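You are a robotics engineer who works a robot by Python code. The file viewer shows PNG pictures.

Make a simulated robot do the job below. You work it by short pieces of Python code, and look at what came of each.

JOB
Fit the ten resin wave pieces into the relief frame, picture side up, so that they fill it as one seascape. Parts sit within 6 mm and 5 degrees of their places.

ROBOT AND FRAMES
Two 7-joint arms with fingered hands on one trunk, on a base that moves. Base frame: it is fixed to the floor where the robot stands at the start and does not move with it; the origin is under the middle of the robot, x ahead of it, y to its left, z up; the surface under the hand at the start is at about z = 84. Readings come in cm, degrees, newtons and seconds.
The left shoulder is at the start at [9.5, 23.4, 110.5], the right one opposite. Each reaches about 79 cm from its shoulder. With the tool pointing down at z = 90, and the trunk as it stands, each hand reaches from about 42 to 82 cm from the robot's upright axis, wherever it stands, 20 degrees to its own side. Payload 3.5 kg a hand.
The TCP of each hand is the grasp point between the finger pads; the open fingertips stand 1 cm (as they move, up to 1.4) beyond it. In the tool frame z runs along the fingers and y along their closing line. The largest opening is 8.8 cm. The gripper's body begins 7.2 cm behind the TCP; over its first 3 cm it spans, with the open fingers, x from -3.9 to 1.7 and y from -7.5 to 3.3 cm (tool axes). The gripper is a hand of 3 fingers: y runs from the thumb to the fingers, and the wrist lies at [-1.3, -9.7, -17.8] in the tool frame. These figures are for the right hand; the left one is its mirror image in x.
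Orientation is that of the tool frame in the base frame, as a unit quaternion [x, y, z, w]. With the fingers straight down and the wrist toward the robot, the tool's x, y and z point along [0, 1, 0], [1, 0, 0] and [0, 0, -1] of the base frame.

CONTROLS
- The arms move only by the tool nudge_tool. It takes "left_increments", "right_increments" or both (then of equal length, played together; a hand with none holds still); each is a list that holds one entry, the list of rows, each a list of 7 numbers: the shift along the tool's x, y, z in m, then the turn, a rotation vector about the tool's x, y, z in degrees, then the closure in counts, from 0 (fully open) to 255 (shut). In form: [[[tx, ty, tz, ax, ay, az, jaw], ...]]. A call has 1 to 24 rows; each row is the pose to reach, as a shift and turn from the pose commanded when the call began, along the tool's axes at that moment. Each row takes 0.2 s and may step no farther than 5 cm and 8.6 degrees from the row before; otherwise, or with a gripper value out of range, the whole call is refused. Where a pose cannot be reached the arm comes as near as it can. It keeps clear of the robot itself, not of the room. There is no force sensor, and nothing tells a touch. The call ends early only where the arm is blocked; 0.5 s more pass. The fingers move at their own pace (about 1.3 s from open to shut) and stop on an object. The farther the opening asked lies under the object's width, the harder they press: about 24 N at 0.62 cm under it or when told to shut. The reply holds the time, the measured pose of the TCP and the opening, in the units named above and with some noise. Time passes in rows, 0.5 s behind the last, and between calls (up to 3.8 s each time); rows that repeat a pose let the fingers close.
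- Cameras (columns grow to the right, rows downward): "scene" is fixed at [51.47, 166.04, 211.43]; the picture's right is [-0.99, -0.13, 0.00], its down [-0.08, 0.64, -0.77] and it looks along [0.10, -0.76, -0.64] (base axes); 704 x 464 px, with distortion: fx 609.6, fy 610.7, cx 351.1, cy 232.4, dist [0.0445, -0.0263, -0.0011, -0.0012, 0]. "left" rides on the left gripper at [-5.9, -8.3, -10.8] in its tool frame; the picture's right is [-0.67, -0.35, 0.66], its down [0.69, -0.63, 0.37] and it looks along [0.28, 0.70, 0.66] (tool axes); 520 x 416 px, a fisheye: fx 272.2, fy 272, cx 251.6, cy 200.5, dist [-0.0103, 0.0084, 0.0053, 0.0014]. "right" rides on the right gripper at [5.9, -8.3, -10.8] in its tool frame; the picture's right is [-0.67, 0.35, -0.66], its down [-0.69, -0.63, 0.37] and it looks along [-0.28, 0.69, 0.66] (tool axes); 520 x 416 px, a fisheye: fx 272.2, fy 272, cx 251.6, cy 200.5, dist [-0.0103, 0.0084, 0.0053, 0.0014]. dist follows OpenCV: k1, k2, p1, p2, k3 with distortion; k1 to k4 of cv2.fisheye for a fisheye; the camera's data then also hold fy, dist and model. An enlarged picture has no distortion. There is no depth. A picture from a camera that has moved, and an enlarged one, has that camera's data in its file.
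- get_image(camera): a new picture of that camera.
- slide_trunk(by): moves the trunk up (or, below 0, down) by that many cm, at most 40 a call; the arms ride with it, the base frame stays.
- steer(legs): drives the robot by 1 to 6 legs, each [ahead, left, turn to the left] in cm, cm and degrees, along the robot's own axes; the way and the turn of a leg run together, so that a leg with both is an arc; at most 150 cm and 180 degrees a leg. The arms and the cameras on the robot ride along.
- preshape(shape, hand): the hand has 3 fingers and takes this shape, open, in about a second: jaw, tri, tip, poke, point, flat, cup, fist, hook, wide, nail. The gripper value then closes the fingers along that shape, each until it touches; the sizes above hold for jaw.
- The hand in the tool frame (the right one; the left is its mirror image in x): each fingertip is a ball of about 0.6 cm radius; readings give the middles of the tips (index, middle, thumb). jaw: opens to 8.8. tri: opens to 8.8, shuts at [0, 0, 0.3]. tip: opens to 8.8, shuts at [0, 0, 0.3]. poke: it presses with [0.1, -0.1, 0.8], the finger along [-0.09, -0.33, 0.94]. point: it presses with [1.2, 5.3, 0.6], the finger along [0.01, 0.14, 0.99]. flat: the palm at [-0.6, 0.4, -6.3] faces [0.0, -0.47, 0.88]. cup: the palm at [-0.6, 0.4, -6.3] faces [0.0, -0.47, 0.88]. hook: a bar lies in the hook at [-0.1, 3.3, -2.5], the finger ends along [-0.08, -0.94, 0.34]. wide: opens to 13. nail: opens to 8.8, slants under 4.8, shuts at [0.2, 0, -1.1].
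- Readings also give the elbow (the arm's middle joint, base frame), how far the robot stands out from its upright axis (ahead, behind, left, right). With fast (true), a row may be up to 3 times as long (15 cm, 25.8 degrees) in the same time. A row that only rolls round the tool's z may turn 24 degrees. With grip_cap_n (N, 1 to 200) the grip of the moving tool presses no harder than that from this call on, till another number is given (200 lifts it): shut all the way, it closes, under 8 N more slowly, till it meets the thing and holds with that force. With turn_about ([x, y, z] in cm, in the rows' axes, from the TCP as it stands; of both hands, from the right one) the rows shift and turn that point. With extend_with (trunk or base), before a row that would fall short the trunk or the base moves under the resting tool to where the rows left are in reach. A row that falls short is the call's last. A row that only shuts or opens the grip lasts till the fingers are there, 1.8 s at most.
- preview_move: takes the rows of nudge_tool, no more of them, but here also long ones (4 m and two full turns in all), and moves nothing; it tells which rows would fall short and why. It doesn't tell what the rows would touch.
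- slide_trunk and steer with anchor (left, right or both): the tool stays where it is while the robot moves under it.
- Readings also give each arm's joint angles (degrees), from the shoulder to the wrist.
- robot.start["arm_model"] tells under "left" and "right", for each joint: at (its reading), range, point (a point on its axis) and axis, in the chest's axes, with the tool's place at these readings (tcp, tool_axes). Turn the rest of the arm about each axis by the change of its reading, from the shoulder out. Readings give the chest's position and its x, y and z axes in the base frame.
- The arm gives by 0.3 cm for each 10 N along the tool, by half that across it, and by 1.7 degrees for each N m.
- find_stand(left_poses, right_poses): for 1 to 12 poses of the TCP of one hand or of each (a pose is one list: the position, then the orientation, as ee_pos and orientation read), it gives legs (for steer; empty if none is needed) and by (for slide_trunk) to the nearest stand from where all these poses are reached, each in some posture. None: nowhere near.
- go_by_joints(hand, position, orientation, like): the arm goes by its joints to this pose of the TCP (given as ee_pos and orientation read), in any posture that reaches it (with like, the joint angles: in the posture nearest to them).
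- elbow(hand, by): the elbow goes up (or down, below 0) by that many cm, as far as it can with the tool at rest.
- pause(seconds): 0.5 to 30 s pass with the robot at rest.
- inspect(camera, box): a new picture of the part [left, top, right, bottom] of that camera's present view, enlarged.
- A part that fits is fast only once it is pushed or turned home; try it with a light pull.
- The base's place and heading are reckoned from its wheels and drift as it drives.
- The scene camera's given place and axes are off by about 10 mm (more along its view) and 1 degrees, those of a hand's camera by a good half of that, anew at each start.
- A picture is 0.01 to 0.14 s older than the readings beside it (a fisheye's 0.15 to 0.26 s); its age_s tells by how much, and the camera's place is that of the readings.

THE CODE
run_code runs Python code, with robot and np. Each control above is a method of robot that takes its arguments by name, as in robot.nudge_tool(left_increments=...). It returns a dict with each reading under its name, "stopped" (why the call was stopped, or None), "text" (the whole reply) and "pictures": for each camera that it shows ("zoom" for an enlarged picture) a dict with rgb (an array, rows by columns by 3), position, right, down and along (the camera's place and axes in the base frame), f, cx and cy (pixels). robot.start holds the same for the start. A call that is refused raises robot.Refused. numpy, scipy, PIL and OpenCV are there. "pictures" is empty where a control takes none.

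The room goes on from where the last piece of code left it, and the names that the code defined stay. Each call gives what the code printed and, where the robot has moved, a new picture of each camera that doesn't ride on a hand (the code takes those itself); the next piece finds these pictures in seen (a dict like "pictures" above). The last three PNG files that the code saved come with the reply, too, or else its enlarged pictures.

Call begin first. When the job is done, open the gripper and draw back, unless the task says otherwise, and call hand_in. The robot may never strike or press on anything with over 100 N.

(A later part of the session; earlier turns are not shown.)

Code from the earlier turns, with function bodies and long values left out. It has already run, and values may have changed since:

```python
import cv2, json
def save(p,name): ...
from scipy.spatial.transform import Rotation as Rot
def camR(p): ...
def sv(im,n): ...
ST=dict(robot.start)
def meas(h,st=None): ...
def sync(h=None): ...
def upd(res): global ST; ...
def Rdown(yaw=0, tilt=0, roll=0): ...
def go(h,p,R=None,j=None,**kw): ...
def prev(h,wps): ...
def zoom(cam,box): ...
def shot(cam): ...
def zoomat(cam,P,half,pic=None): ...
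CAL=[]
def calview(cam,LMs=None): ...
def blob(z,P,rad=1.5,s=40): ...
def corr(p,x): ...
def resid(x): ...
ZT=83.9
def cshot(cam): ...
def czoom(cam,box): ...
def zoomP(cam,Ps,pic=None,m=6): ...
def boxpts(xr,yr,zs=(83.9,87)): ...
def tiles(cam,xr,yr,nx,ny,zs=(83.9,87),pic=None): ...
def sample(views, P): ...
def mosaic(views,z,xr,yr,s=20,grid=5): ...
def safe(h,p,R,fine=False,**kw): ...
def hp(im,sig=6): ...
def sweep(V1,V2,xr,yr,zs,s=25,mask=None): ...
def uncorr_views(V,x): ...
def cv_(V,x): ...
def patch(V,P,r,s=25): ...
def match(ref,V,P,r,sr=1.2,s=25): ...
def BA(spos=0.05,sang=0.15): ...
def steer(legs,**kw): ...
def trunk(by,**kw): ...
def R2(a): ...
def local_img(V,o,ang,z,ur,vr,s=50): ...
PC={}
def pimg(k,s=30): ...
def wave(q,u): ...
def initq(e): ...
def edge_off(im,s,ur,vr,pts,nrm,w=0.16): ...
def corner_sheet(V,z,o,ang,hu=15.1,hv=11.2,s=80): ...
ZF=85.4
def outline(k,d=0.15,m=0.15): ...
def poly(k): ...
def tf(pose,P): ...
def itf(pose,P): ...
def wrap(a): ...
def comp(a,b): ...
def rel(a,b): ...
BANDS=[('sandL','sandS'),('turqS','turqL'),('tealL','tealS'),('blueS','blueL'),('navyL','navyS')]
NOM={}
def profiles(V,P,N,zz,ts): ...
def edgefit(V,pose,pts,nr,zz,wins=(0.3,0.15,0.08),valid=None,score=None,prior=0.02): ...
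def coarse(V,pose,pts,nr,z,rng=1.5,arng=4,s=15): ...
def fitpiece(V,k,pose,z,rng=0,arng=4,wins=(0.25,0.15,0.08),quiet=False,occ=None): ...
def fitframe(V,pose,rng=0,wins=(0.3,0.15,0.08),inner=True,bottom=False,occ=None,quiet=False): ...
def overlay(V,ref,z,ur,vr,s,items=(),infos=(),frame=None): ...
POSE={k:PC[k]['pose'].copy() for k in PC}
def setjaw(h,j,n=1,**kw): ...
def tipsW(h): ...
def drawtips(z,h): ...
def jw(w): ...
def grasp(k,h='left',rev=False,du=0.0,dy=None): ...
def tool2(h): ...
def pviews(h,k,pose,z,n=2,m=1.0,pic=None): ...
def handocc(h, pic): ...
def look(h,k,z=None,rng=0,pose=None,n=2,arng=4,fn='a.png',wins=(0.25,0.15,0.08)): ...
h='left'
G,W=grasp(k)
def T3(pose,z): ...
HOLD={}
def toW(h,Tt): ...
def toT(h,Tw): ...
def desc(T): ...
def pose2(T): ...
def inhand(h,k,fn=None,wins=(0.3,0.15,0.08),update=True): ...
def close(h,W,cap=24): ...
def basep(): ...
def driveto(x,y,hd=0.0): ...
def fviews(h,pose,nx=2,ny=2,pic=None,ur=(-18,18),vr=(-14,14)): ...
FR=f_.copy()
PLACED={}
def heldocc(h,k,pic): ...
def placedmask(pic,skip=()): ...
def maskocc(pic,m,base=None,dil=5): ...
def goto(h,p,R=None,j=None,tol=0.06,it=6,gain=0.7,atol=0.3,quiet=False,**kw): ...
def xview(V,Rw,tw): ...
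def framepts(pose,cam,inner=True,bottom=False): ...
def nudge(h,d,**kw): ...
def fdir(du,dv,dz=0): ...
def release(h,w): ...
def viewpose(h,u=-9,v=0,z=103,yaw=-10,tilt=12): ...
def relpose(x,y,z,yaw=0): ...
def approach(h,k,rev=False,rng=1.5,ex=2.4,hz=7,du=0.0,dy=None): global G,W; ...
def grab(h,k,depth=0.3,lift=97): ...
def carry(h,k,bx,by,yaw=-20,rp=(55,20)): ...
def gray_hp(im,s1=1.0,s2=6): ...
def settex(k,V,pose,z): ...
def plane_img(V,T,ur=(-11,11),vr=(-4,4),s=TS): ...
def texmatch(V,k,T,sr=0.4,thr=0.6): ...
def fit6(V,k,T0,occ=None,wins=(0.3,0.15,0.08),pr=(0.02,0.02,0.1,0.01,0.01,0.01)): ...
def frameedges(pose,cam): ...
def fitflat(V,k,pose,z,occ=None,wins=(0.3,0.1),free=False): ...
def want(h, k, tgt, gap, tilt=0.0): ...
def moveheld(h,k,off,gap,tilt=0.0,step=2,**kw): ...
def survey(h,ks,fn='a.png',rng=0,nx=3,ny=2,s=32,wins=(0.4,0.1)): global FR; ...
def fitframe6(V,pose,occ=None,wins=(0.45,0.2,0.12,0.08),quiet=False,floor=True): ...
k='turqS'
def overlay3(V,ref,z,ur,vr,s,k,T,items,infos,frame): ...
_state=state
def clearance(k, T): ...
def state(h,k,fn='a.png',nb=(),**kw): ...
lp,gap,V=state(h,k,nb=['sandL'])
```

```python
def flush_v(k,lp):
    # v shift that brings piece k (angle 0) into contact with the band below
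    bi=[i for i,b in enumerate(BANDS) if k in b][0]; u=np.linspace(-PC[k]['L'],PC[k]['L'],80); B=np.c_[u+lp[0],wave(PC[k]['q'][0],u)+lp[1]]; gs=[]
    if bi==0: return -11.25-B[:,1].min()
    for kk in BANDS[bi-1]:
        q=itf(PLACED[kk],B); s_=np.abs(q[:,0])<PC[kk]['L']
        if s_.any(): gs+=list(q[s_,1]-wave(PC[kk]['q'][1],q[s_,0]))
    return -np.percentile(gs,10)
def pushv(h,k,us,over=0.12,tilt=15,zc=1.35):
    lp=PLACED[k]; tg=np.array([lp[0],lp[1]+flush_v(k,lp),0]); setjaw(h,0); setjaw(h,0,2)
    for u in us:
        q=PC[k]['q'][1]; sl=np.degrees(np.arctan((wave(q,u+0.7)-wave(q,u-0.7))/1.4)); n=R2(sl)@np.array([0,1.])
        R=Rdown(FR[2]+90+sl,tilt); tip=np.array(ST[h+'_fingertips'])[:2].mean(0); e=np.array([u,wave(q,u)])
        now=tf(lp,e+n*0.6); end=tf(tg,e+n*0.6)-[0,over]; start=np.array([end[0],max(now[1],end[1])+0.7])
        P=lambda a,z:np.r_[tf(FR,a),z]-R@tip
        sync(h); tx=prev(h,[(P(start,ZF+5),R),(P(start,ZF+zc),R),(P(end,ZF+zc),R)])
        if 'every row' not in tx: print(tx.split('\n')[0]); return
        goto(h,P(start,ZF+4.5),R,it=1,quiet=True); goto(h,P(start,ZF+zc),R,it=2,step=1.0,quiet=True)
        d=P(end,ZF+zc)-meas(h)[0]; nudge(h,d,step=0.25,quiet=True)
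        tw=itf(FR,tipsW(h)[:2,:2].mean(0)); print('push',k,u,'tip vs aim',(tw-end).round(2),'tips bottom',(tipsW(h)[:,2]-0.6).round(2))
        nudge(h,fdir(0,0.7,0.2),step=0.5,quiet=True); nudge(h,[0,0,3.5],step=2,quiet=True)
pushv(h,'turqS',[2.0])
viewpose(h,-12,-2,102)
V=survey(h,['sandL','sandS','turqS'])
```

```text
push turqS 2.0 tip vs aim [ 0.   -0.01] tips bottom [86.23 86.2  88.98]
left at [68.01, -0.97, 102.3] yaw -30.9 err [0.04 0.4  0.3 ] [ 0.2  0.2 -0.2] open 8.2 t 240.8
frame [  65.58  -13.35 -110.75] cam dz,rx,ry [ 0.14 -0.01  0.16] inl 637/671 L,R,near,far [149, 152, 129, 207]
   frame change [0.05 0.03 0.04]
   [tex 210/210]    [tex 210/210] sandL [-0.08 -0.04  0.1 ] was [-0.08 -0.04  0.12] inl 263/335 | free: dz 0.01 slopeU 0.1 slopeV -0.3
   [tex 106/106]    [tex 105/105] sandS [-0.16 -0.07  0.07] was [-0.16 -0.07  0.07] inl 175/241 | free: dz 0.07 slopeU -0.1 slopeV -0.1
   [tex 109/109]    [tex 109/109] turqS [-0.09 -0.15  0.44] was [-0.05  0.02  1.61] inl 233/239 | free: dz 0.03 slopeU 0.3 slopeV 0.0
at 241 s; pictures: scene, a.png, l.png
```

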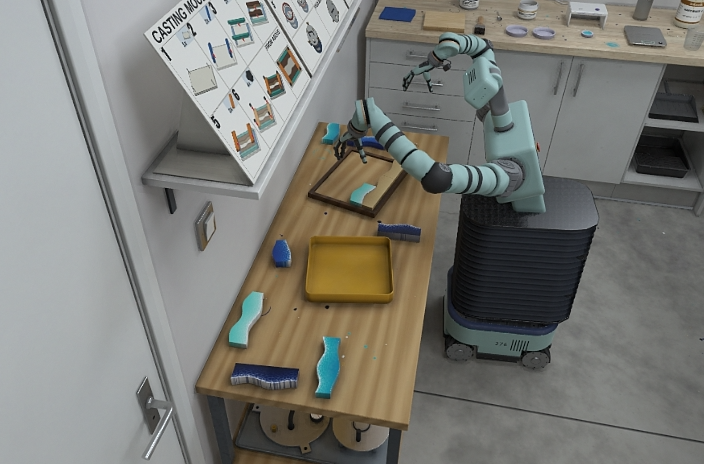

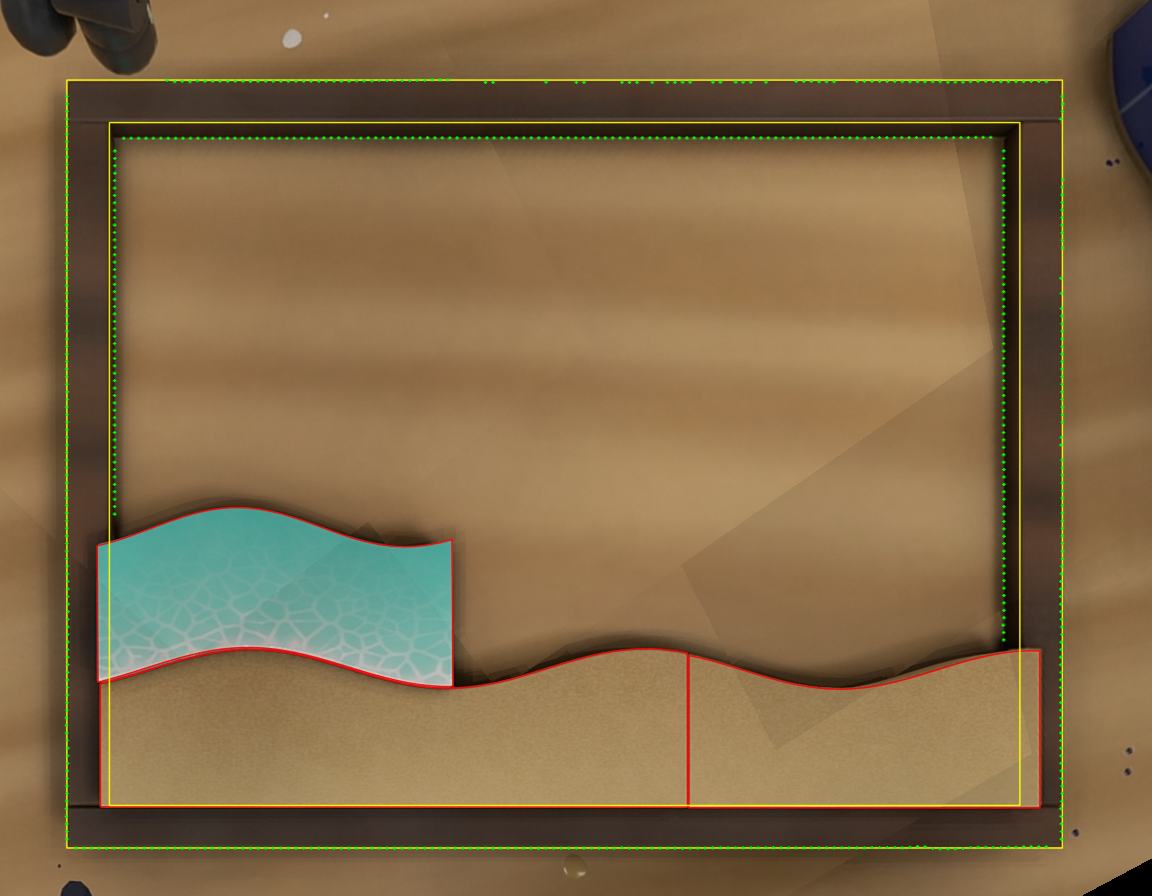

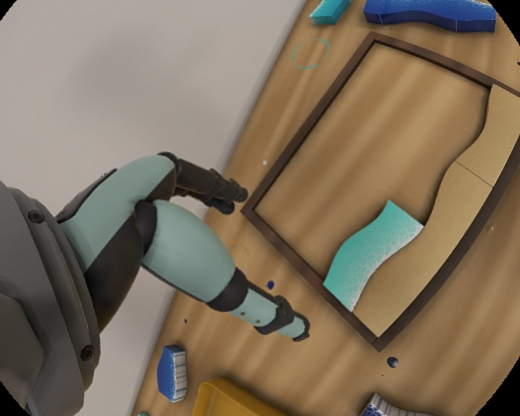

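```python
def drift():
    # odometry drift as seen at the frame
    return FR[:2]-np.array([66.69,-11.55]), FR[2]+109.85
print(drift())
safe(h,*relpose(55,20,99,-10)); driveto(8,34); trunk(-4,anchor='both')
k='turqL'
safe(h,[82,59,96],Rdown(-8),j=None) if False else safe(h,[82,59,96],Rdown(-8))
POSE[k],V=look(h,k,rng=2.2); save(V[0],'l.png')
sv(mosaic(V,ZT,(82,102),(44,70),30,1),'b.png')
```

```text
(array([-1.107, -1.801]), np.float64(-0.9012568298060444))
left at [60.68, -4.84, 99.09] yaw -10.9 err [ 0.15 -0.26  0.09] [-0.4 -0.5  0.3] open 8.2 t 242.5
steer None [8.9, 33.77, -1.8] t 246.0
trunk None [19.59, 33.62, 93.32] [0.8975, -0.0316, -0.4399] [64.78, 51.27, 99.03] [51.24, 4.76, 102.12]
left at [82.41, 59.28, 95.94] yaw -8.0 err [ 0.41  0.28 -0.06] [-0.1  0.4 -0. ] open 8.19 t 248.9
turqL [ 90.97  54.68 -95.32] inl 264/277/325 sd [0.01 0.01 0.08]
   change [ 2.59  0.46 -1.13]
at 249 s; pictures: scene, a.png, l.png, b.png
```

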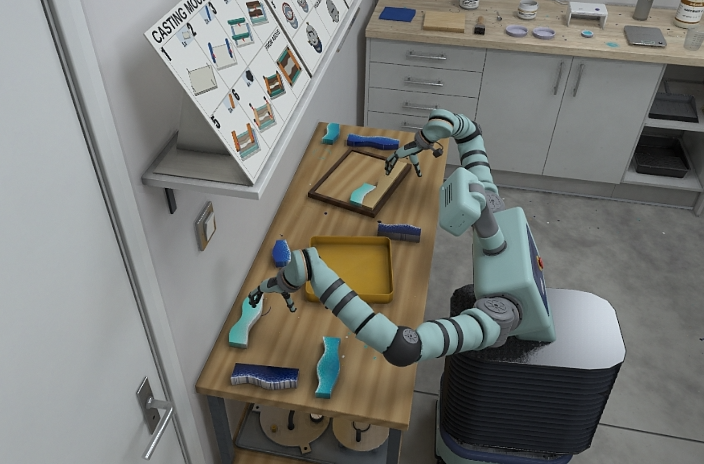

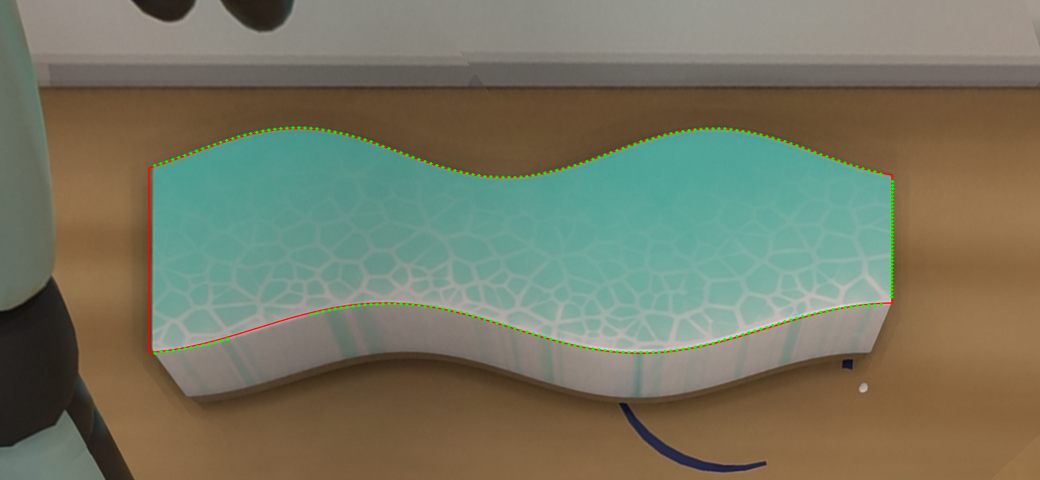

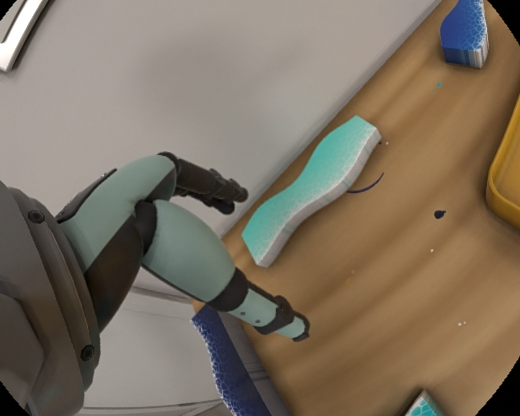

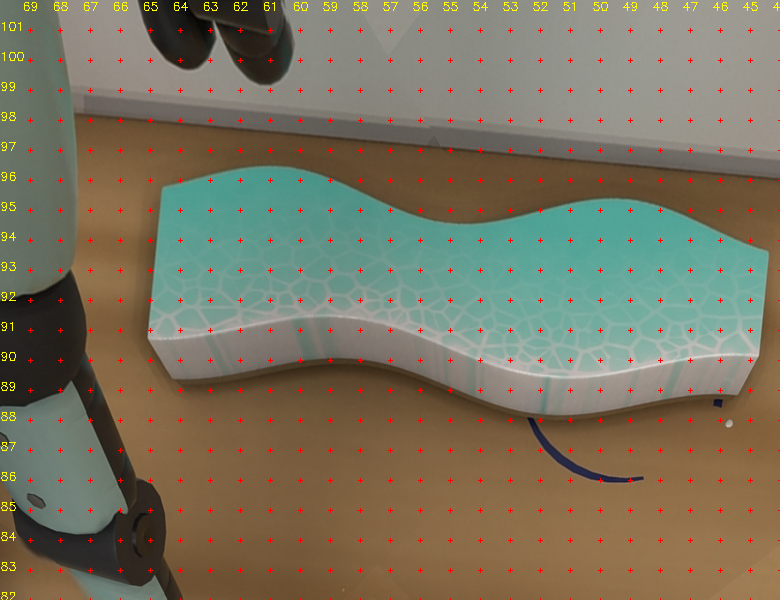

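```python
def inv(a): return np.r_[-(a[:2]@R2(a[2])),-a[2]]
ORIG={kk:PC[kk]['pose'].copy() for kk in PC}; FR0=np.array([66.69,-11.55,-109.85])
def repredict(D,skip=()):
    for kk in ORIG:
        if kk not in PLACED and kk not in skip: POSE[kk]=comp(D,ORIG[kk])
ok=approach(h,k,rng=0.6,ex=2.2,hz=6)
if ok: ok=grab(h,k,depth=0.27,lift=0); print(ok)
```

```text
grasp [-0.02 -0.28 83.41] W 3.82 world [ 90.7  54.7 -11.9]
left at [90.57, 54.31, 92.13] yaw -12.1 err [-0.12 -0.41  0.08] [ 0.2 -0.  -0.2] open 5.99 t 251.3
turqL [ 90.94  54.54 -95.18] inl 197/223/325 sd [0.01 0.01 0.1 ]
   change [ 0.14 -0.01  0.14]
left at [90.69, 54.65, 87.6] yaw -11.9 err [ 0.02  0.07 -0.05] [ 0.3  0.1 -0.2] [0.35, 0.24] open 5.99 t 253.7
turqL [ 91.04  54.58 -95.13] inl 207/231/325 sd [0.01 0.01 0.1 ]
   change [-0.05  0.09  0.05]
left at [90.84, 54.65, 85.82] yaw -11.6 err [0.08 0.03 0.04] [-0.1  0.2  0.1] [0.13, 0.18, 0.1] open 5.99 t 256.3
closed 3.02 W 3.82 [[-0.45, 2.45, 0.25], [0.91, 2.14, 0.32], [0.01, -2.27, 0.34]] [90.85, 54.65, 85.81]
turqL [ 90.97  54.56 -95.54] inl 179/185/325 sd [0.02 0.01 0.09]
   change [ 0.02 -0.07 -0.41]
   [tex 117/117] inhand turqL xy [91.05 54.52] z 85.96 ang -95.48  slopeU 0.0 slopeV 0.0 inl 200/216 slip [ 0.03  0.09 -0.09] [ 0.  -0.   0.1]
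left at [90.97, 54.73, 87.41] yaw -11.6 err [ 0.13  0.08 -0.01] [0. 0. 0.] open 3.02 t 260.1
   [tex 126/126] inhand turqL xy [91.   54.75] z 87.41 ang -95.34  slopeU 0.2 slopeV 0.0 inl 189/211 slip [-0.09 -0.09 -0.22] [ 0.2 -0.2  0.2]
grip depth [0.28 0.35 0.35] open 3.02
True
at 261 s; pictures: scene, a.png, b.png, l.png
```

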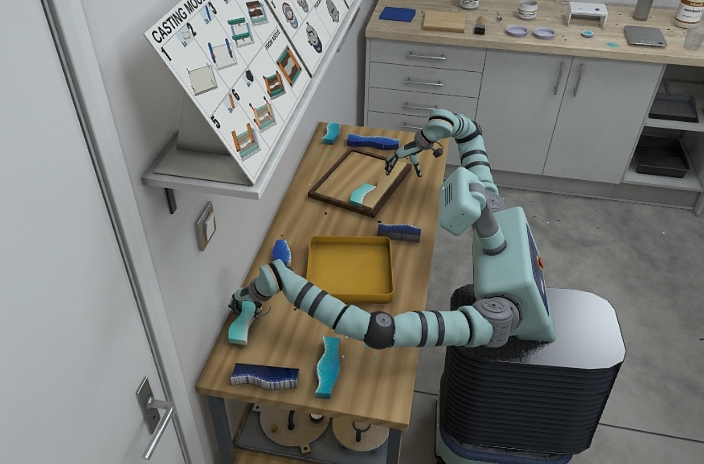

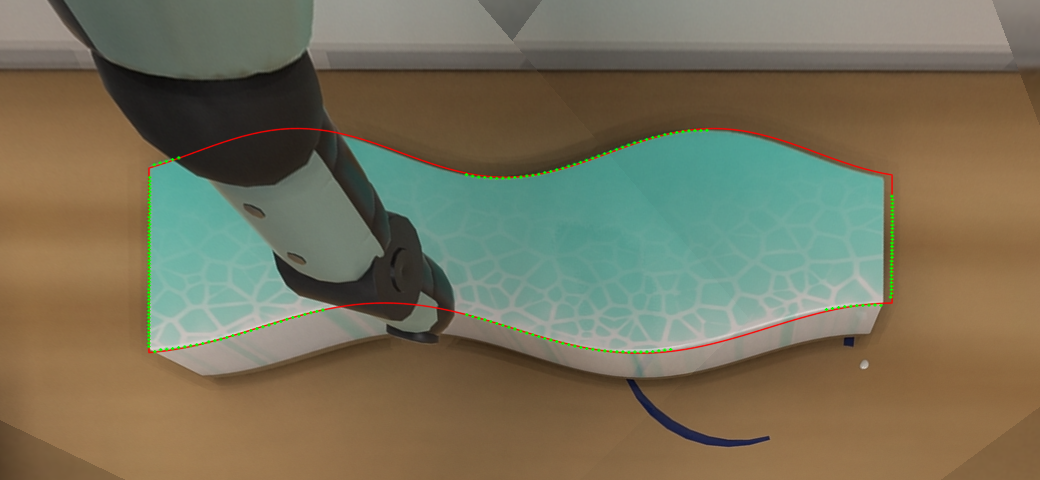

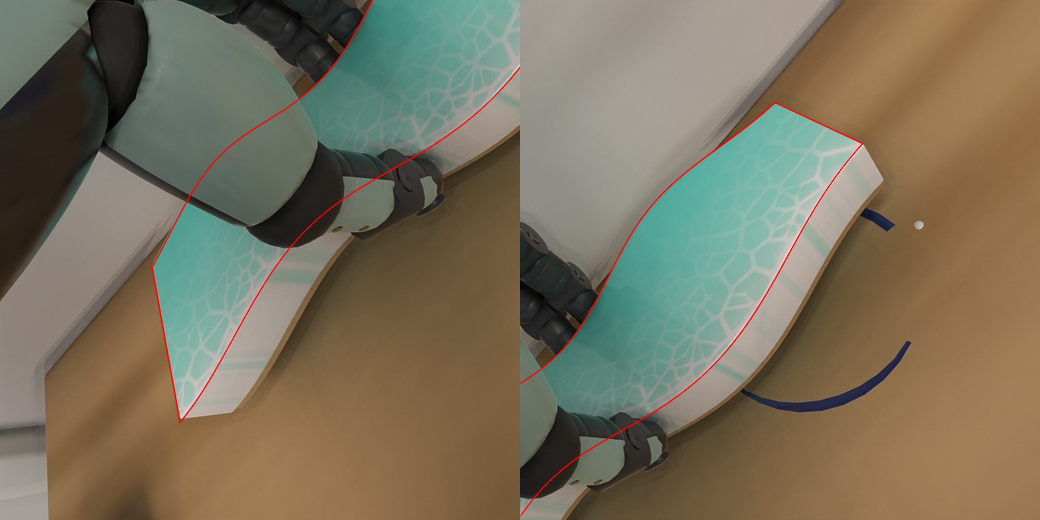

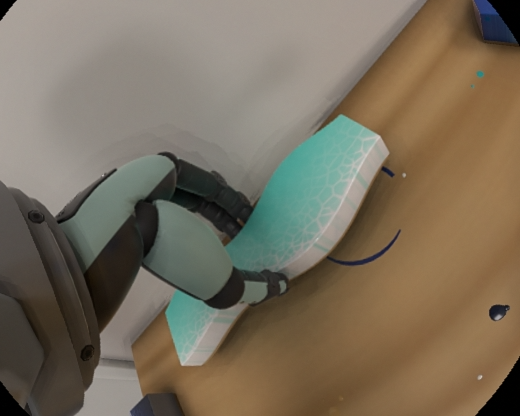

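```python
nudge(h,[0,0,-1.5],step=0.4); release(h,W+1.6); POSE[k],V=look(h,k,fn=None,rng=0.5)
g=comp(POSE[k],G); top=PC[k]['z']; goto(h,[g[0],g[1],top-0.5],Rdown(g[2]),tol=0.1,it=3); close(h,W)
ps,V=look(h,k,fn=None,rng=0.5); HOLD[h]=toT(h,T3(ps,top)); inhand(h,k,update=False)
nudge(h,[-0.3,0,1.8],step=0.5); upd(robot.pause(seconds=0.5)); T,V=inhand(h,k,wins=(0.45,0.2,0.08))
dep=-(T[1].T@(tipsW(h)-T[0]).T)[2]; print(dep.round(2))
if dep.mean()>0.35:
    nudge(h,[-4,0,9],step=2)
    carry(h,k,4,-27)
    p,R=want(h,k,NOM[k]+[0.0,1.0,0],7.0); safe(h,p,R,step=2.5)
    lp,gap,V=state(h,k,rng=2.0,nb=['sandL','turqS'])
```

```text
left at [90.73, 54.75, 85.79] yaw -11.6 err [-0.11  0.1  -0.13] [-0.  -0.2  0. ] open 3.02 t 261.8
released 5.47 [[-0.55, 3.28, 0.29], [0.84, 3.2, 0.29], [0.05, -3.37, 0.27]]
turqL [ 90.83  54.5  -95.63] inl 169/189/325 sd [0.01 0.01 0.1 ]
   change [ 0.1 -0.2 -0.5]
left at [90.49, 54.56, 85.58] yaw -12.3 err [-0.06  0.02  0.03] [ 0.1 -0.1 -0. ] [0.18, 0.23, 0.07] open 5.44 t 265.5
closed 3.15 W 3.82 [[-0.36, 2.57, 0.31], [0.88, 2.31, 0.31], [0.02, -2.39, 0.26]] [90.47, 54.52, 85.59]
turqL [ 90.59  54.72 -96.14] inl 165/182/325 sd [0.02 0.01 0.09]
   change [-0.2  -0.26 -0.5 ]
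   [tex 120/120] inhand turqL xy [90.72 54.66] z 85.93 ang -95.99  slopeU -0.1 slopeV 0.1 inl 192/216 slip [ 0.04  0.13 -0.12] [0.1 0.1 0.2]
left at [90.16, 54.5, 87.35] yaw -12.3 err [-0.03 -0.06 -0.03] [0. 0. 0.] open 3.14 t 269.3
   [tex 121/121] inhand turqL xy [90.48 54.6 ] z 87.57 ang -95.86  slopeU 1.5 slopeV -0.2 inl 181/209 slip [ 0.08  0.2  -0.24] [-0.2 -1.5  0.3]
[0.54 0.51 0.49]
left at [86.12, 54.28, 96.34] yaw -12.3 err [-0.07 -0.28 -0.04] [-0.1 -0.1 -0. ] open 3.04 t 271.2
left at [64.54, 52.17, 97.12] yaw -21.6 err [0.04 0.17 0.12] [0.4 0.2 0.2] open 3.05 t 274.1
steer None [3.61, -25.56, -0.9] t 277.7
   [tex 123/125] inhand turqL xy [58.85 -6.4 ] z 97.46 ang -105.34  slopeU 2.3 slopeV -0.5 inl 182/201 slip [ 0.14 -0.04  0.09] [-0.  -1.  -0.7]
left at [60.24, -17.47, 94.38] yaw -26.4 err [ 0.15 -0.22  0.15] [-0.2 -0.   0.1] open 3.04 t 280.2
frame [  65.51  -14.15 -110.89] cam dz,rx,ry [ 0.11 -0.01  0.08] inl 248/251 L,R,near,far [29, 84, 34, 101]
   frame change [ 0.77  0.21 -0.14]
   [tex 124/125] inhand turqL xy [ 60.41 -17.4 ] z 94.82 ang -110.57  slopeU 0.1 slopeV -0.1 inl 182/195 slip [-0.13 -0.11  0.12] [-0.2  0.1 -0.1]
   [tex 192/192] nb sandL [ 0.05 -0.04  0.11] was [-0.08 -0.04  0.1 ] inl 211/310
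   [tex 89/89] nb turqS [ 0.01 -0.14  0.42] was [-0.09 -0.15  0.44] inl 164/193
== turqL bottom off nominal [-0.74  0.89  0.32] gap 7.24..7.30 u -4.43..14.16 v -6.46..-0.78 tips z [93.49 93.54 93.52] depth [0.73 0.67 0.71]
   clear {'sandL': [0.89, 1.28], 'sandS': [0.9, 1.26], 'turqS end': -0.55}
at 281 s; pictures: scene, a.png, l.png
```

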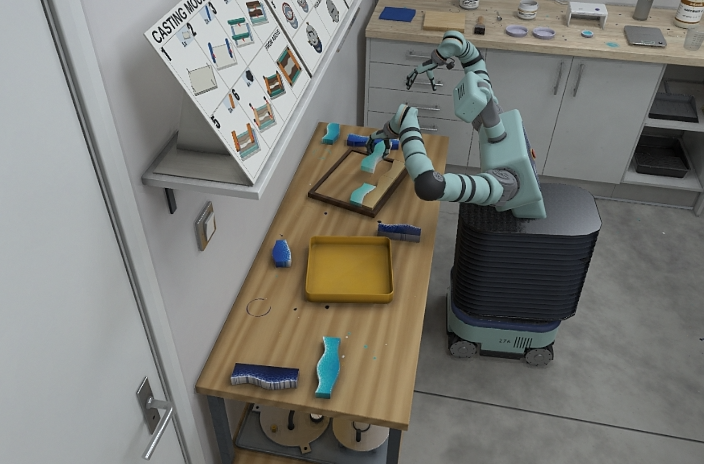

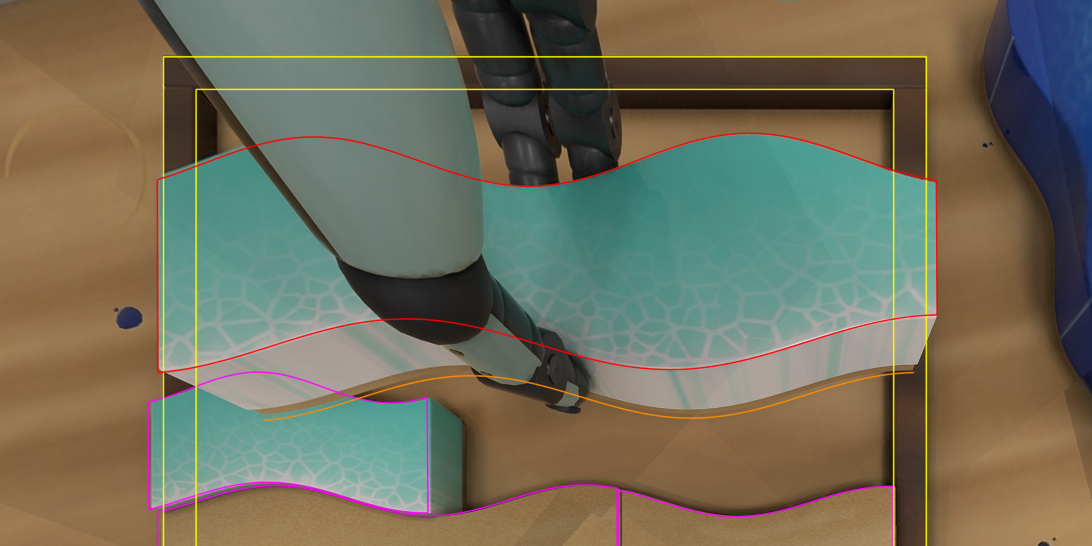

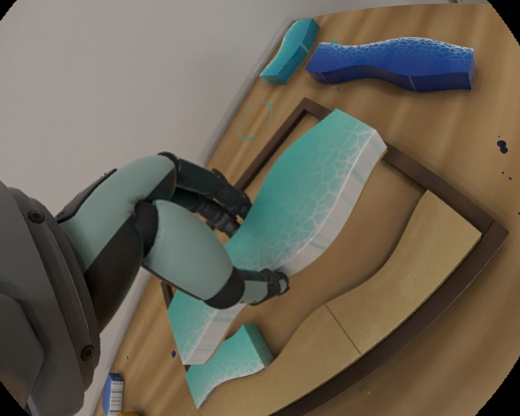

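```python
TL=11
moveheld(h,k,[0.35,0.5,0],2.8,tilt=TL,it=1)
lp,gap,V=state(h,k,nb=['turqS'],fn=None,nx=2)
moveheld(h,k,[0.3,0.45,0],1.1,tilt=TL,it=0,step=0.6)
moveheld(h,k,[-0.06,0.4,0],0.9,tilt=TL,it=2,step=0.25)
lp,gap,V=state(h,k,nb=['sandS','turqS'])
```

```text
left at [59.67, -18.5, 90.53] yaw -26.9 err [-0.11 -0.04  0.09] [ 0.1 -0.2 -0.2] [0.15] open 3.04 t 282.4
frame [  65.51  -14.11 -110.82] cam dz,rx,ry [ 0.09 -0.09  0.07] inl 362/387 L,R,near,far [82, 74, 120, 86]
   frame change [-0.04 -0.01  0.07]
   [tex 114/115] inhand turqL xy [ 59.98 -18.43] z 90.83 ang -111.03  slopeU -0.1 slopeV -10.8 inl 151/195 slip [-0.08  0.06 -0.09] [ 0.  -0.1  0.1]
   [tex 67/67] nb turqS [ 0.02 -0.17  0.44] was [-0.09 -0.15  0.44] inl 168/178
== turqL bottom off nominal [ 0.39  0.46 -0.21] gap 2.78..3.86 u -3.30..15.30 v -6.82..-1.27 tips z [89.2  89.17 90.18] depth [0.61 0.67 0.52]
   clear {'sandL': [0.6, 0.72], 'sandS': [0.47, 0.85], 'turqS end': 0.56}
left at [59.75, -18.06, 88.62] yaw -26.4 err [ 0.06  0.36 -0.22] [ 0.  -0.2  0.3] [] open 3.01 t 283.8
left at [59.99, -18.13, 88.73] yaw -26.8 err [ 0.22 -0.07  0.09] [-0.2  0.  -0.1] [0.07, 0.26] open 3.02 t 285.4
frame [  65.54  -14.32 -110.91] cam dz,rx,ry [0.19 0.01 0.08] inl 355/391 L,R,near,far [59, 98, 109, 89]
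   frame change [ 0.19  0.1  -0.09]
   [tex 114/114] inhand turqL xy [ 60.19 -18.4 ] z 89.02 ang -110.79  slopeU 0.1 slopeV -11.3 inl 177/204 slip [ 0.36  0.04 -0.02] [-0.4  0.1  0.1]
   [tex 106/106] nb sandS [-0.08 -0.09  0.07] was [-0.16 -0.07  0.07] inl 188/239
   [tex 87/87] nb turqS [-0.05 -0.16  0.45] was [-0.09 -0.15  0.44] inl 163/181
== turqL bottom off nominal [0.12 0.54 0.12] gap 0.95..2.07 u -3.57..15.02 v -6.72..-1.20 tips z [87.38 87.38 88.37] depth [0.63 0.64 0.55]
   clear {'sandL': [0.73, 0.75], 'sandS': [0.67, 0.85], 'turqS end': 0.3}
at 286 s; pictures: scene, a.png, l.png
```

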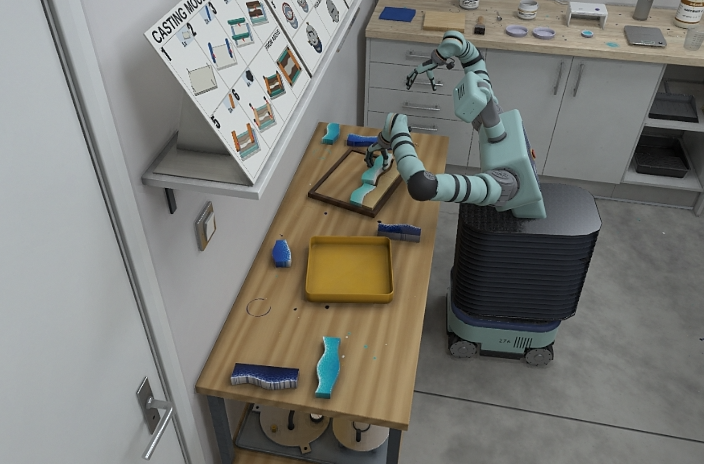

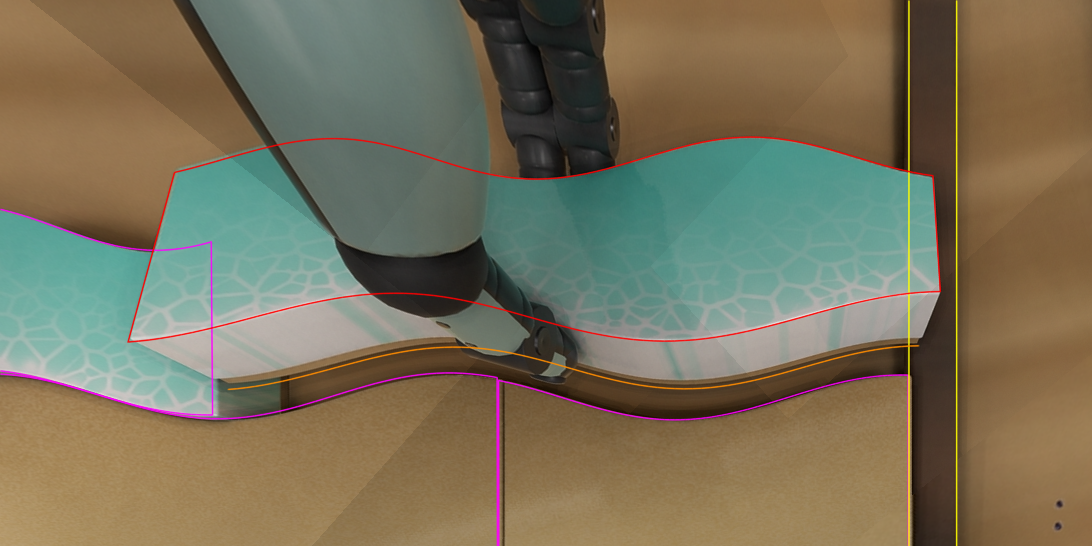

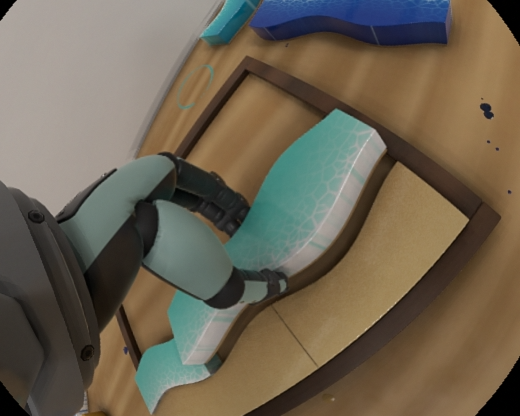

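```python
sync(h); nudge(h,fdir(-0.3,-0.15,-0.05),step=0.15)
lp,gap,V=state(h,k,nb=['sandS','turqS'],nx=2)
```

```text
left at [59.98, -17.98, 88.59] yaw -26.8 err [ 0.04 -0.17 -0.1 ] [0. 0. 0.] open 3.02 t 286.7
frame [  65.62  -14.1  -110.91] cam dz,rx,ry [0.11 0.05 0.08] inl 354/391 L,R,near,far [57, 98, 108, 91]
   frame change [-0.23 -0.    0.  ]
   [tex 115/115] inhand turqL xy [ 60.27 -17.97] z 88.98 ang -110.92  slopeU 0.2 slopeV -11.3 inl 172/198 slip [-0.28 -0.06  0.1 ] [-0.  -0.  -0.1]
   [tex 94/94] nb sandS [-0.09 -0.09  0.03] was [-0.16 -0.07  0.07] inl 186/237
   [tex 80/81] nb turqS [-0.06 -0.15  0.41] was [-0.09 -0.15  0.44] inl 168/189
== turqL bottom off nominal [-0.08  0.46 -0.  ] gap 0.90..2.03 u -3.77..14.82 v -6.80..-1.29 tips z [87.23 87.23 88.22] depth [0.74 0.74 0.66]
   clear {'sandL': [0.64, 0.73], 'sandS': [0.64, 0.71], 'turqS end': 0.09}
at 287 s; pictures: scene, a.png, l.png
```

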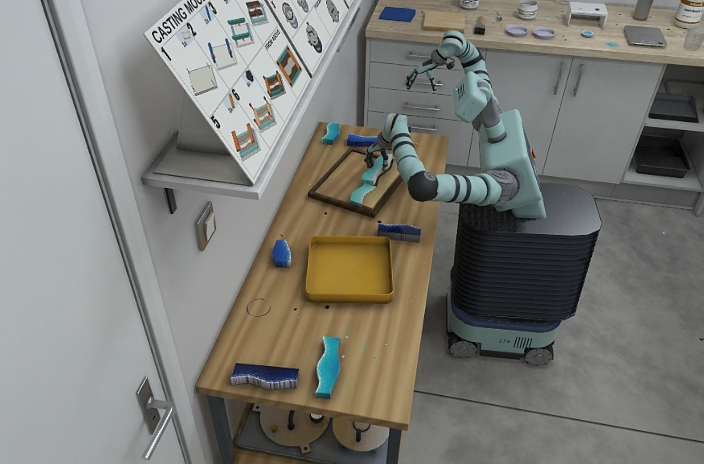

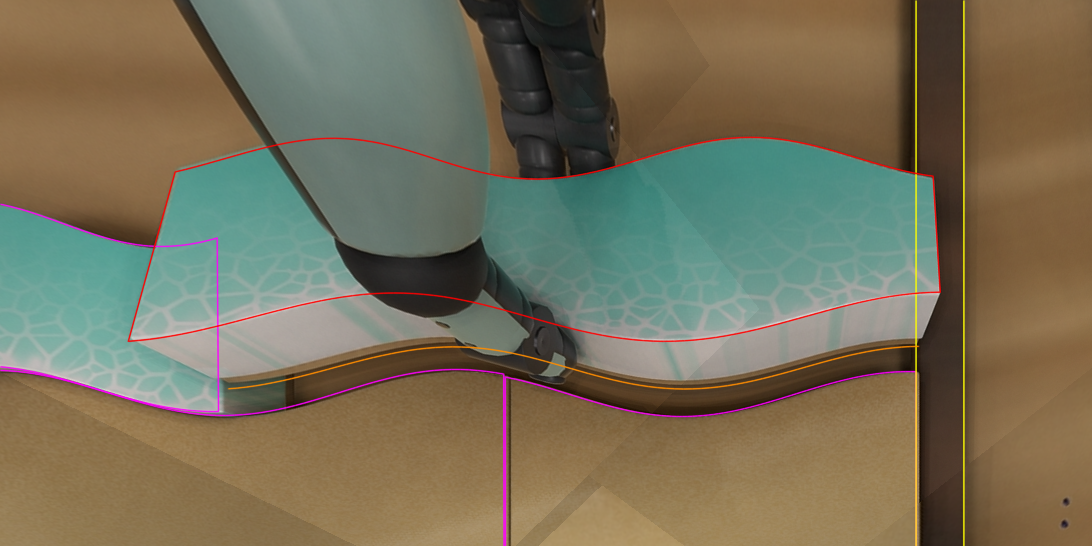

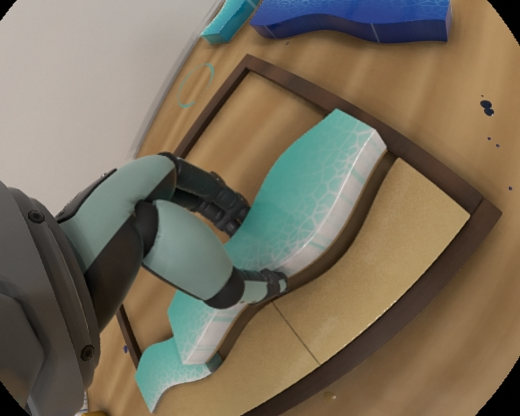

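```python
pm,Rm=meas(h)
for i in range(4):
    p=shot(h); print(p['position'],(Rm.T@(p['position']-pm)).round(2),p['along'])
for i in range(3):
    upd(robot.pause(seconds=0.5)); pm,Rm=meas(h); p=shot(h); print(pm,p['position'],(Rm.T@(p['position']-pm)).round(2),p['along'])
for v in V: print(v['position'].round(2),end=' ')
```

```text
[ 51.62 -20.58 100.51] [ -5.85  -8.38 -10.69] [ 0.636  0.014 -0.772]
[ 51.62 -20.58 100.51] [ -5.85  -8.38 -10.69] [ 0.636  0.014 -0.772]
[ 51.62 -20.58 100.51] [ -5.85  -8.38 -10.69] [ 0.636  0.014 -0.772]
[ 51.62 -20.58 100.51] [ -5.85  -8.38 -10.69] [ 0.636  0.014 -0.772]
[ 59.97 -17.98  88.6 ] [ 51.62 -20.59 100.51] [ -5.85  -8.38 -10.67] [ 0.636  0.015 -0.772]
[ 59.97 -17.98  88.6 ] [ 51.62 -20.6  100.51] [ -5.86  -8.37 -10.67] [ 0.636  0.015 -0.772]
[ 59.97 -17.98  88.6 ] [ 51.62 -20.6  100.51] [ -5.86  -8.37 -10.67] [ 0.636  0.015 -0.772]
[ 51.08 -20.75 101.46] [ 51.08 -20.75 101.46] [ 51.08 -20.75 101.46] [ 51.08 -20.75 101.46] [ 51.08 -20.75 101.46] [ 51.08 -20.75 101.46] [ 51.08 -20.75 101.46]
at 289 s; pictures: scene
```

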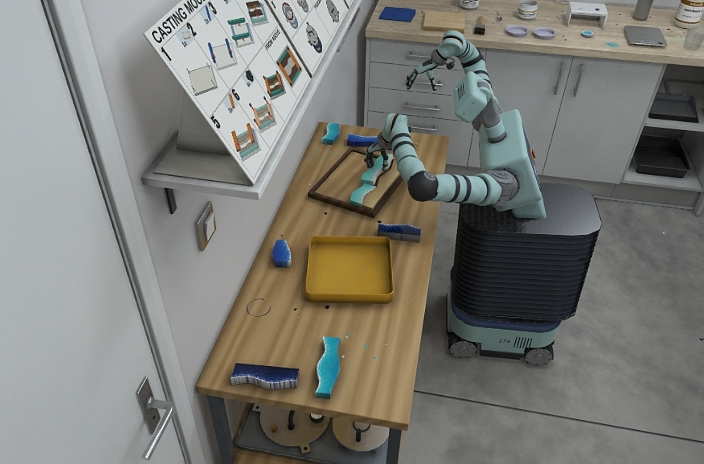

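```python
for v in CAL:
    pm,Rm=meas('left',v['st']); print((Rm.T@(v['pic']['position']-pm)).round(2),Rot.from_matrix((camR(v['pic'])@Rm)@(camR(CAL[0]['pic'])@meas('left',CAL[0]['st'])[1]).T).as_rotvec(degrees=True).round(2))
nudge(h,fdir(0,-0.1,-0.7),step=0.2)
lp,gap,V=state(h,k,nb=['sandS','turqS'],nx=2)
```

```text
[ -5.82  -8.29 -10.69] [0. 0. 0.]
[ -5.89  -8.28 -10.76] [ 0.   -0.14 -0.16]
[ -6.    -8.32 -10.68] [-0.16 -0.09  0.1 ]
[ -5.97  -8.26 -10.66] [-0.08 -0.05 -0.02]
[ -5.96  -8.28 -10.74] [-0.04 -0.04 -0.04]
[ -5.9   -8.46 -10.67] [-0.01 -0.08 -0.01]
[ -5.9   -8.19 -10.72] [-0.11 -0.1   0.21]
[ -6.04  -8.4  -10.66] [ 0.05 -0.11 -0.13]
[ -6.01  -8.35 -10.47] [-0.07 -0.12  0.01]
[ -5.78  -8.24 -10.87] [ 0.05 -0.08 -0.09]
[ -5.96  -8.48 -10.75] [ 0.12 -0.05  0.02]
[ -5.89  -8.37 -10.54] [-0.02 -0.12  0.04]
[ -6.    -8.45 -10.61] [-0.04 -0.22  0.1 ]
[ -5.96  -8.25 -10.66] [-0.12 -0.12  0.04]
left at [59.74, -17.93, 87.89] yaw -26.9 err [-0.1  -0.16 -0.1 ] [ 0.2 -0.  -0.1] open 3.0 t 289.8
frame [  65.56  -14.23 -110.89] cam dz,rx,ry [ 0.06 -0.12  0.1 ] inl 382/390 L,R,near,far [46, 97, 148, 91]
   frame change [ 0.14 -0.01  0.02]
   [tex 124/124] inhand turqL xy [ 60.02 -18.14] z 88.26 ang -112.06  slopeU -2.7 slopeV -11.3 inl 193/207 slip [ 0.21  0.08 -0.01] [ 0.1  2.9 -0.5]
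   [tex 106/106] nb sandS [-0.09 -0.09  0.01] was [-0.16 -0.07  0.07] inl 183/231
   [tex 88/88] nb turqS [-0.05 -0.14  0.38] was [-0.09 -0.15  0.44] inl 155/188
== turqL bottom off nominal [-0.09  0.31 -1.17] gap -0.05..1.73 u -3.79..14.81 v -7.02..-1.33 tips z [86.55 86.58 87.52] depth [0.67 0.73 0.66]
   clear {'sandL': [0.52, 0.73], 'sandS': [0.35, 0.58], 'turqS end': 0.07}
at 290 s; pictures: scene, a.png, l.png
```

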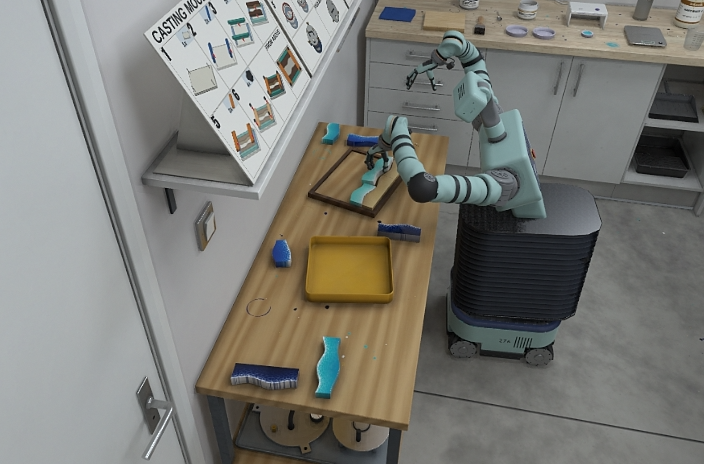

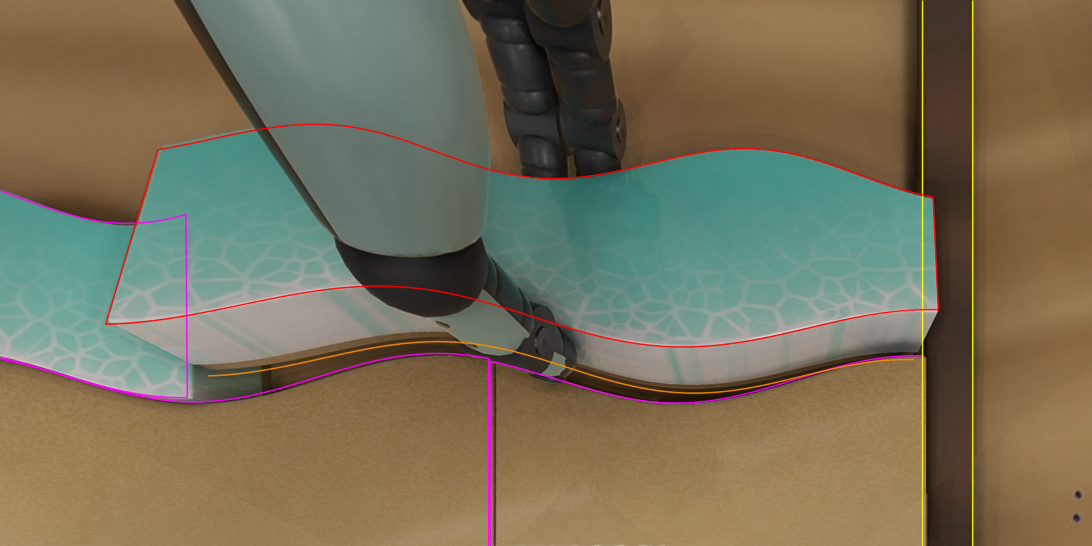

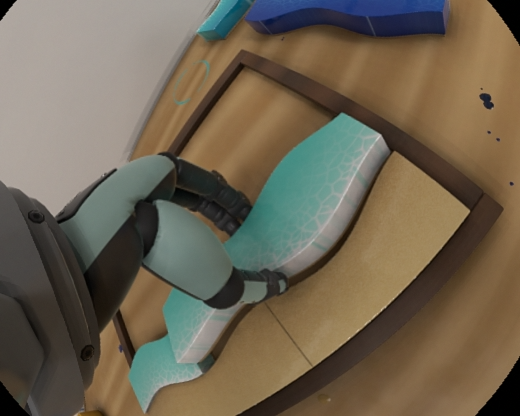

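```python
moveheld(h,k,[0.0,0.2,0],0.2,tilt=TL,it=0,step=0.15,astep=1.0)
lp,gap,V=state(h,k,nb=['sandS','turqS'],nx=2)
```

```text
left at [59.66, -17.93, 87.91] yaw -25.9 err [ 0.03 -0.04  0.04] [ 0.2 -0.2  0.2] [] open 3.0 t 291.2
frame [  65.68  -14.19 -110.79] cam dz,rx,ry [ 0.03 -0.04  0.06] inl 414/430 L,R,near,far [37, 142, 140, 95]
   frame change [-0.08  0.1   0.1 ]
   [tex 120/120] inhand turqL xy [ 60.06 -17.99] z 88.15 ang -111.04  slopeU -0.9 slopeV -10.8 inl 194/207 slip [-0.15  0.08 -0.12] [ 0.   0.7 -0.3]
   [tex 106/106] nb sandS [-0.09 -0.09  0.03] was [-0.16 -0.07  0.07] inl 168/215
   [tex 93/93] nb turqS [-0.05 -0.14  0.39] was [-0.09 -0.15  0.44] inl 172/192
== turqL bottom off nominal [-0.09  0.19 -0.25] gap 0.04..1.31 u -3.77..14.81 v -7.09..-1.53 tips z [86.61 86.58 87.51] depth [0.55 0.62 0.54]
   clear {'sandL': [0.37, 0.49], 'sandS': [0.34, 0.44], 'turqS end': 0.08}
at 292 s; pictures: scene, a.png, l.png
```

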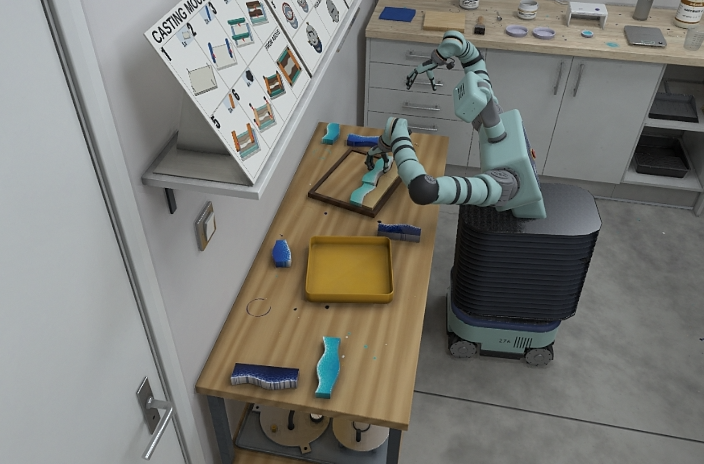

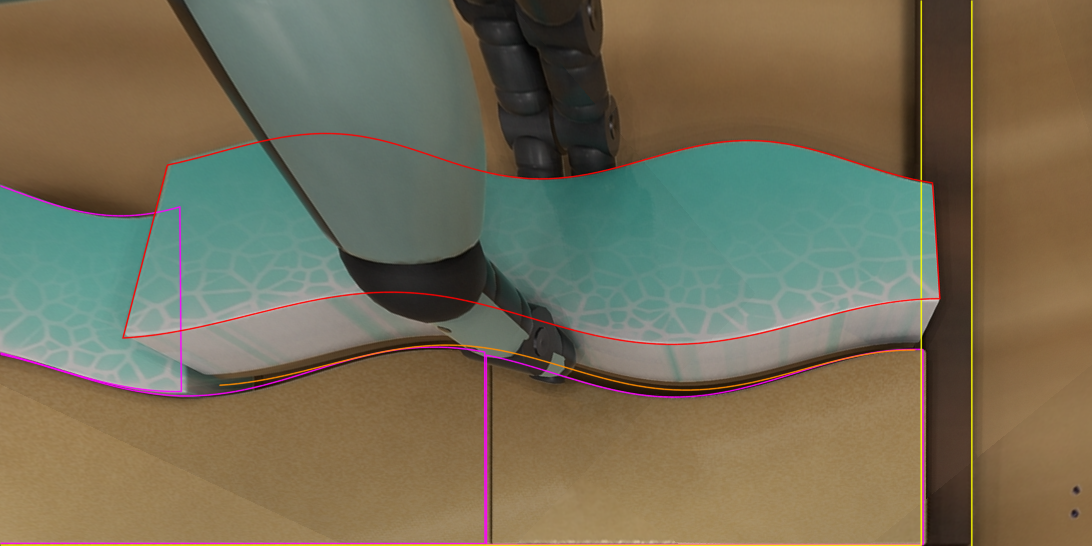

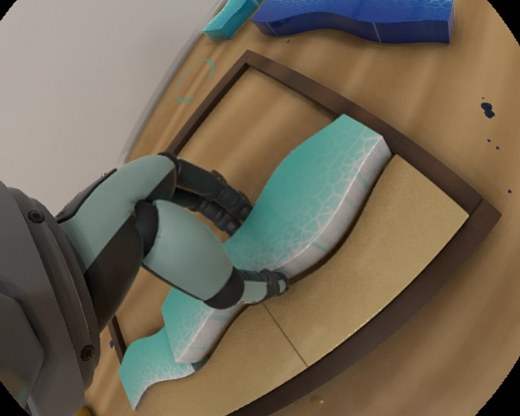

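```python
nudge(h,fdir(0.07,-0.2,0.0),step=0.15)
release(h,W+2.0); PLACED[k]=lp+[0,-0.15,0]; nudge(h,[0,0,3],step=1)
viewpose(h,-12,-2,102)
V=survey(h,['sandL','sandS','turqS','turqL'])
```

```text
left at [59.48, -17.86, 87.81] yaw -25.9 err [ 0.06  0.03 -0.06] [ 0.2 -0.2  0.2] open 3.0 t 292.3
released 5.93 [[-0.48, 3.48, 0.49], [0.85, 3.5, 0.47], [0.0, -3.61, 0.24]]
left at [59.49, -17.76, 90.84] yaw -25.9 err [ 0.07  0.13 -0.03] [ 0.1 -0.1  0.2] open 5.93 t 295.2
left at [67.86, -2.05, 101.85] yaw -31.1 err [-0.21  0.21 -0.15] [-0.2  0.4 -0.3] open 5.93 t 297.0
frame [  65.5   -14.25 -110.96] cam dz,rx,ry [ 0.03 -0.02  0.19] inl 602/631 L,R,near,far [132, 134, 129, 207]
   frame change [ 0.12 -0.15 -0.17]
   [tex 210/210]    [tex 210/210] sandL [-0.08 -0.04  0.11] was [-0.08 -0.04  0.1 ] inl 244/325 | free: dz 0.01 slopeU 0.1 slopeV -0.2
   [tex 106/106]    [tex 106/106] sandS [-0.16 -0.07  0.08] was [-0.16 -0.07  0.07] inl 178/243 | free: dz 0.07 slopeU -0.0 slopeV -0.1
   [tex 107/107]    [tex 107/107] turqS [-0.09 -0.15  0.42] was [-0.09 -0.15  0.44] inl 237/239 | free: dz -0.00 slopeU -0.0 slopeV 0.2
   [tex 197/197]    [tex 197/197] turqL [-0.05  0.2   1.75] was [-0.09  0.04 -0.25] inl 280/308 | free: dz 0.04 slopeU 0.0 slopeV -0.3
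at 297 s; pictures: scene, a.png, l.png
```

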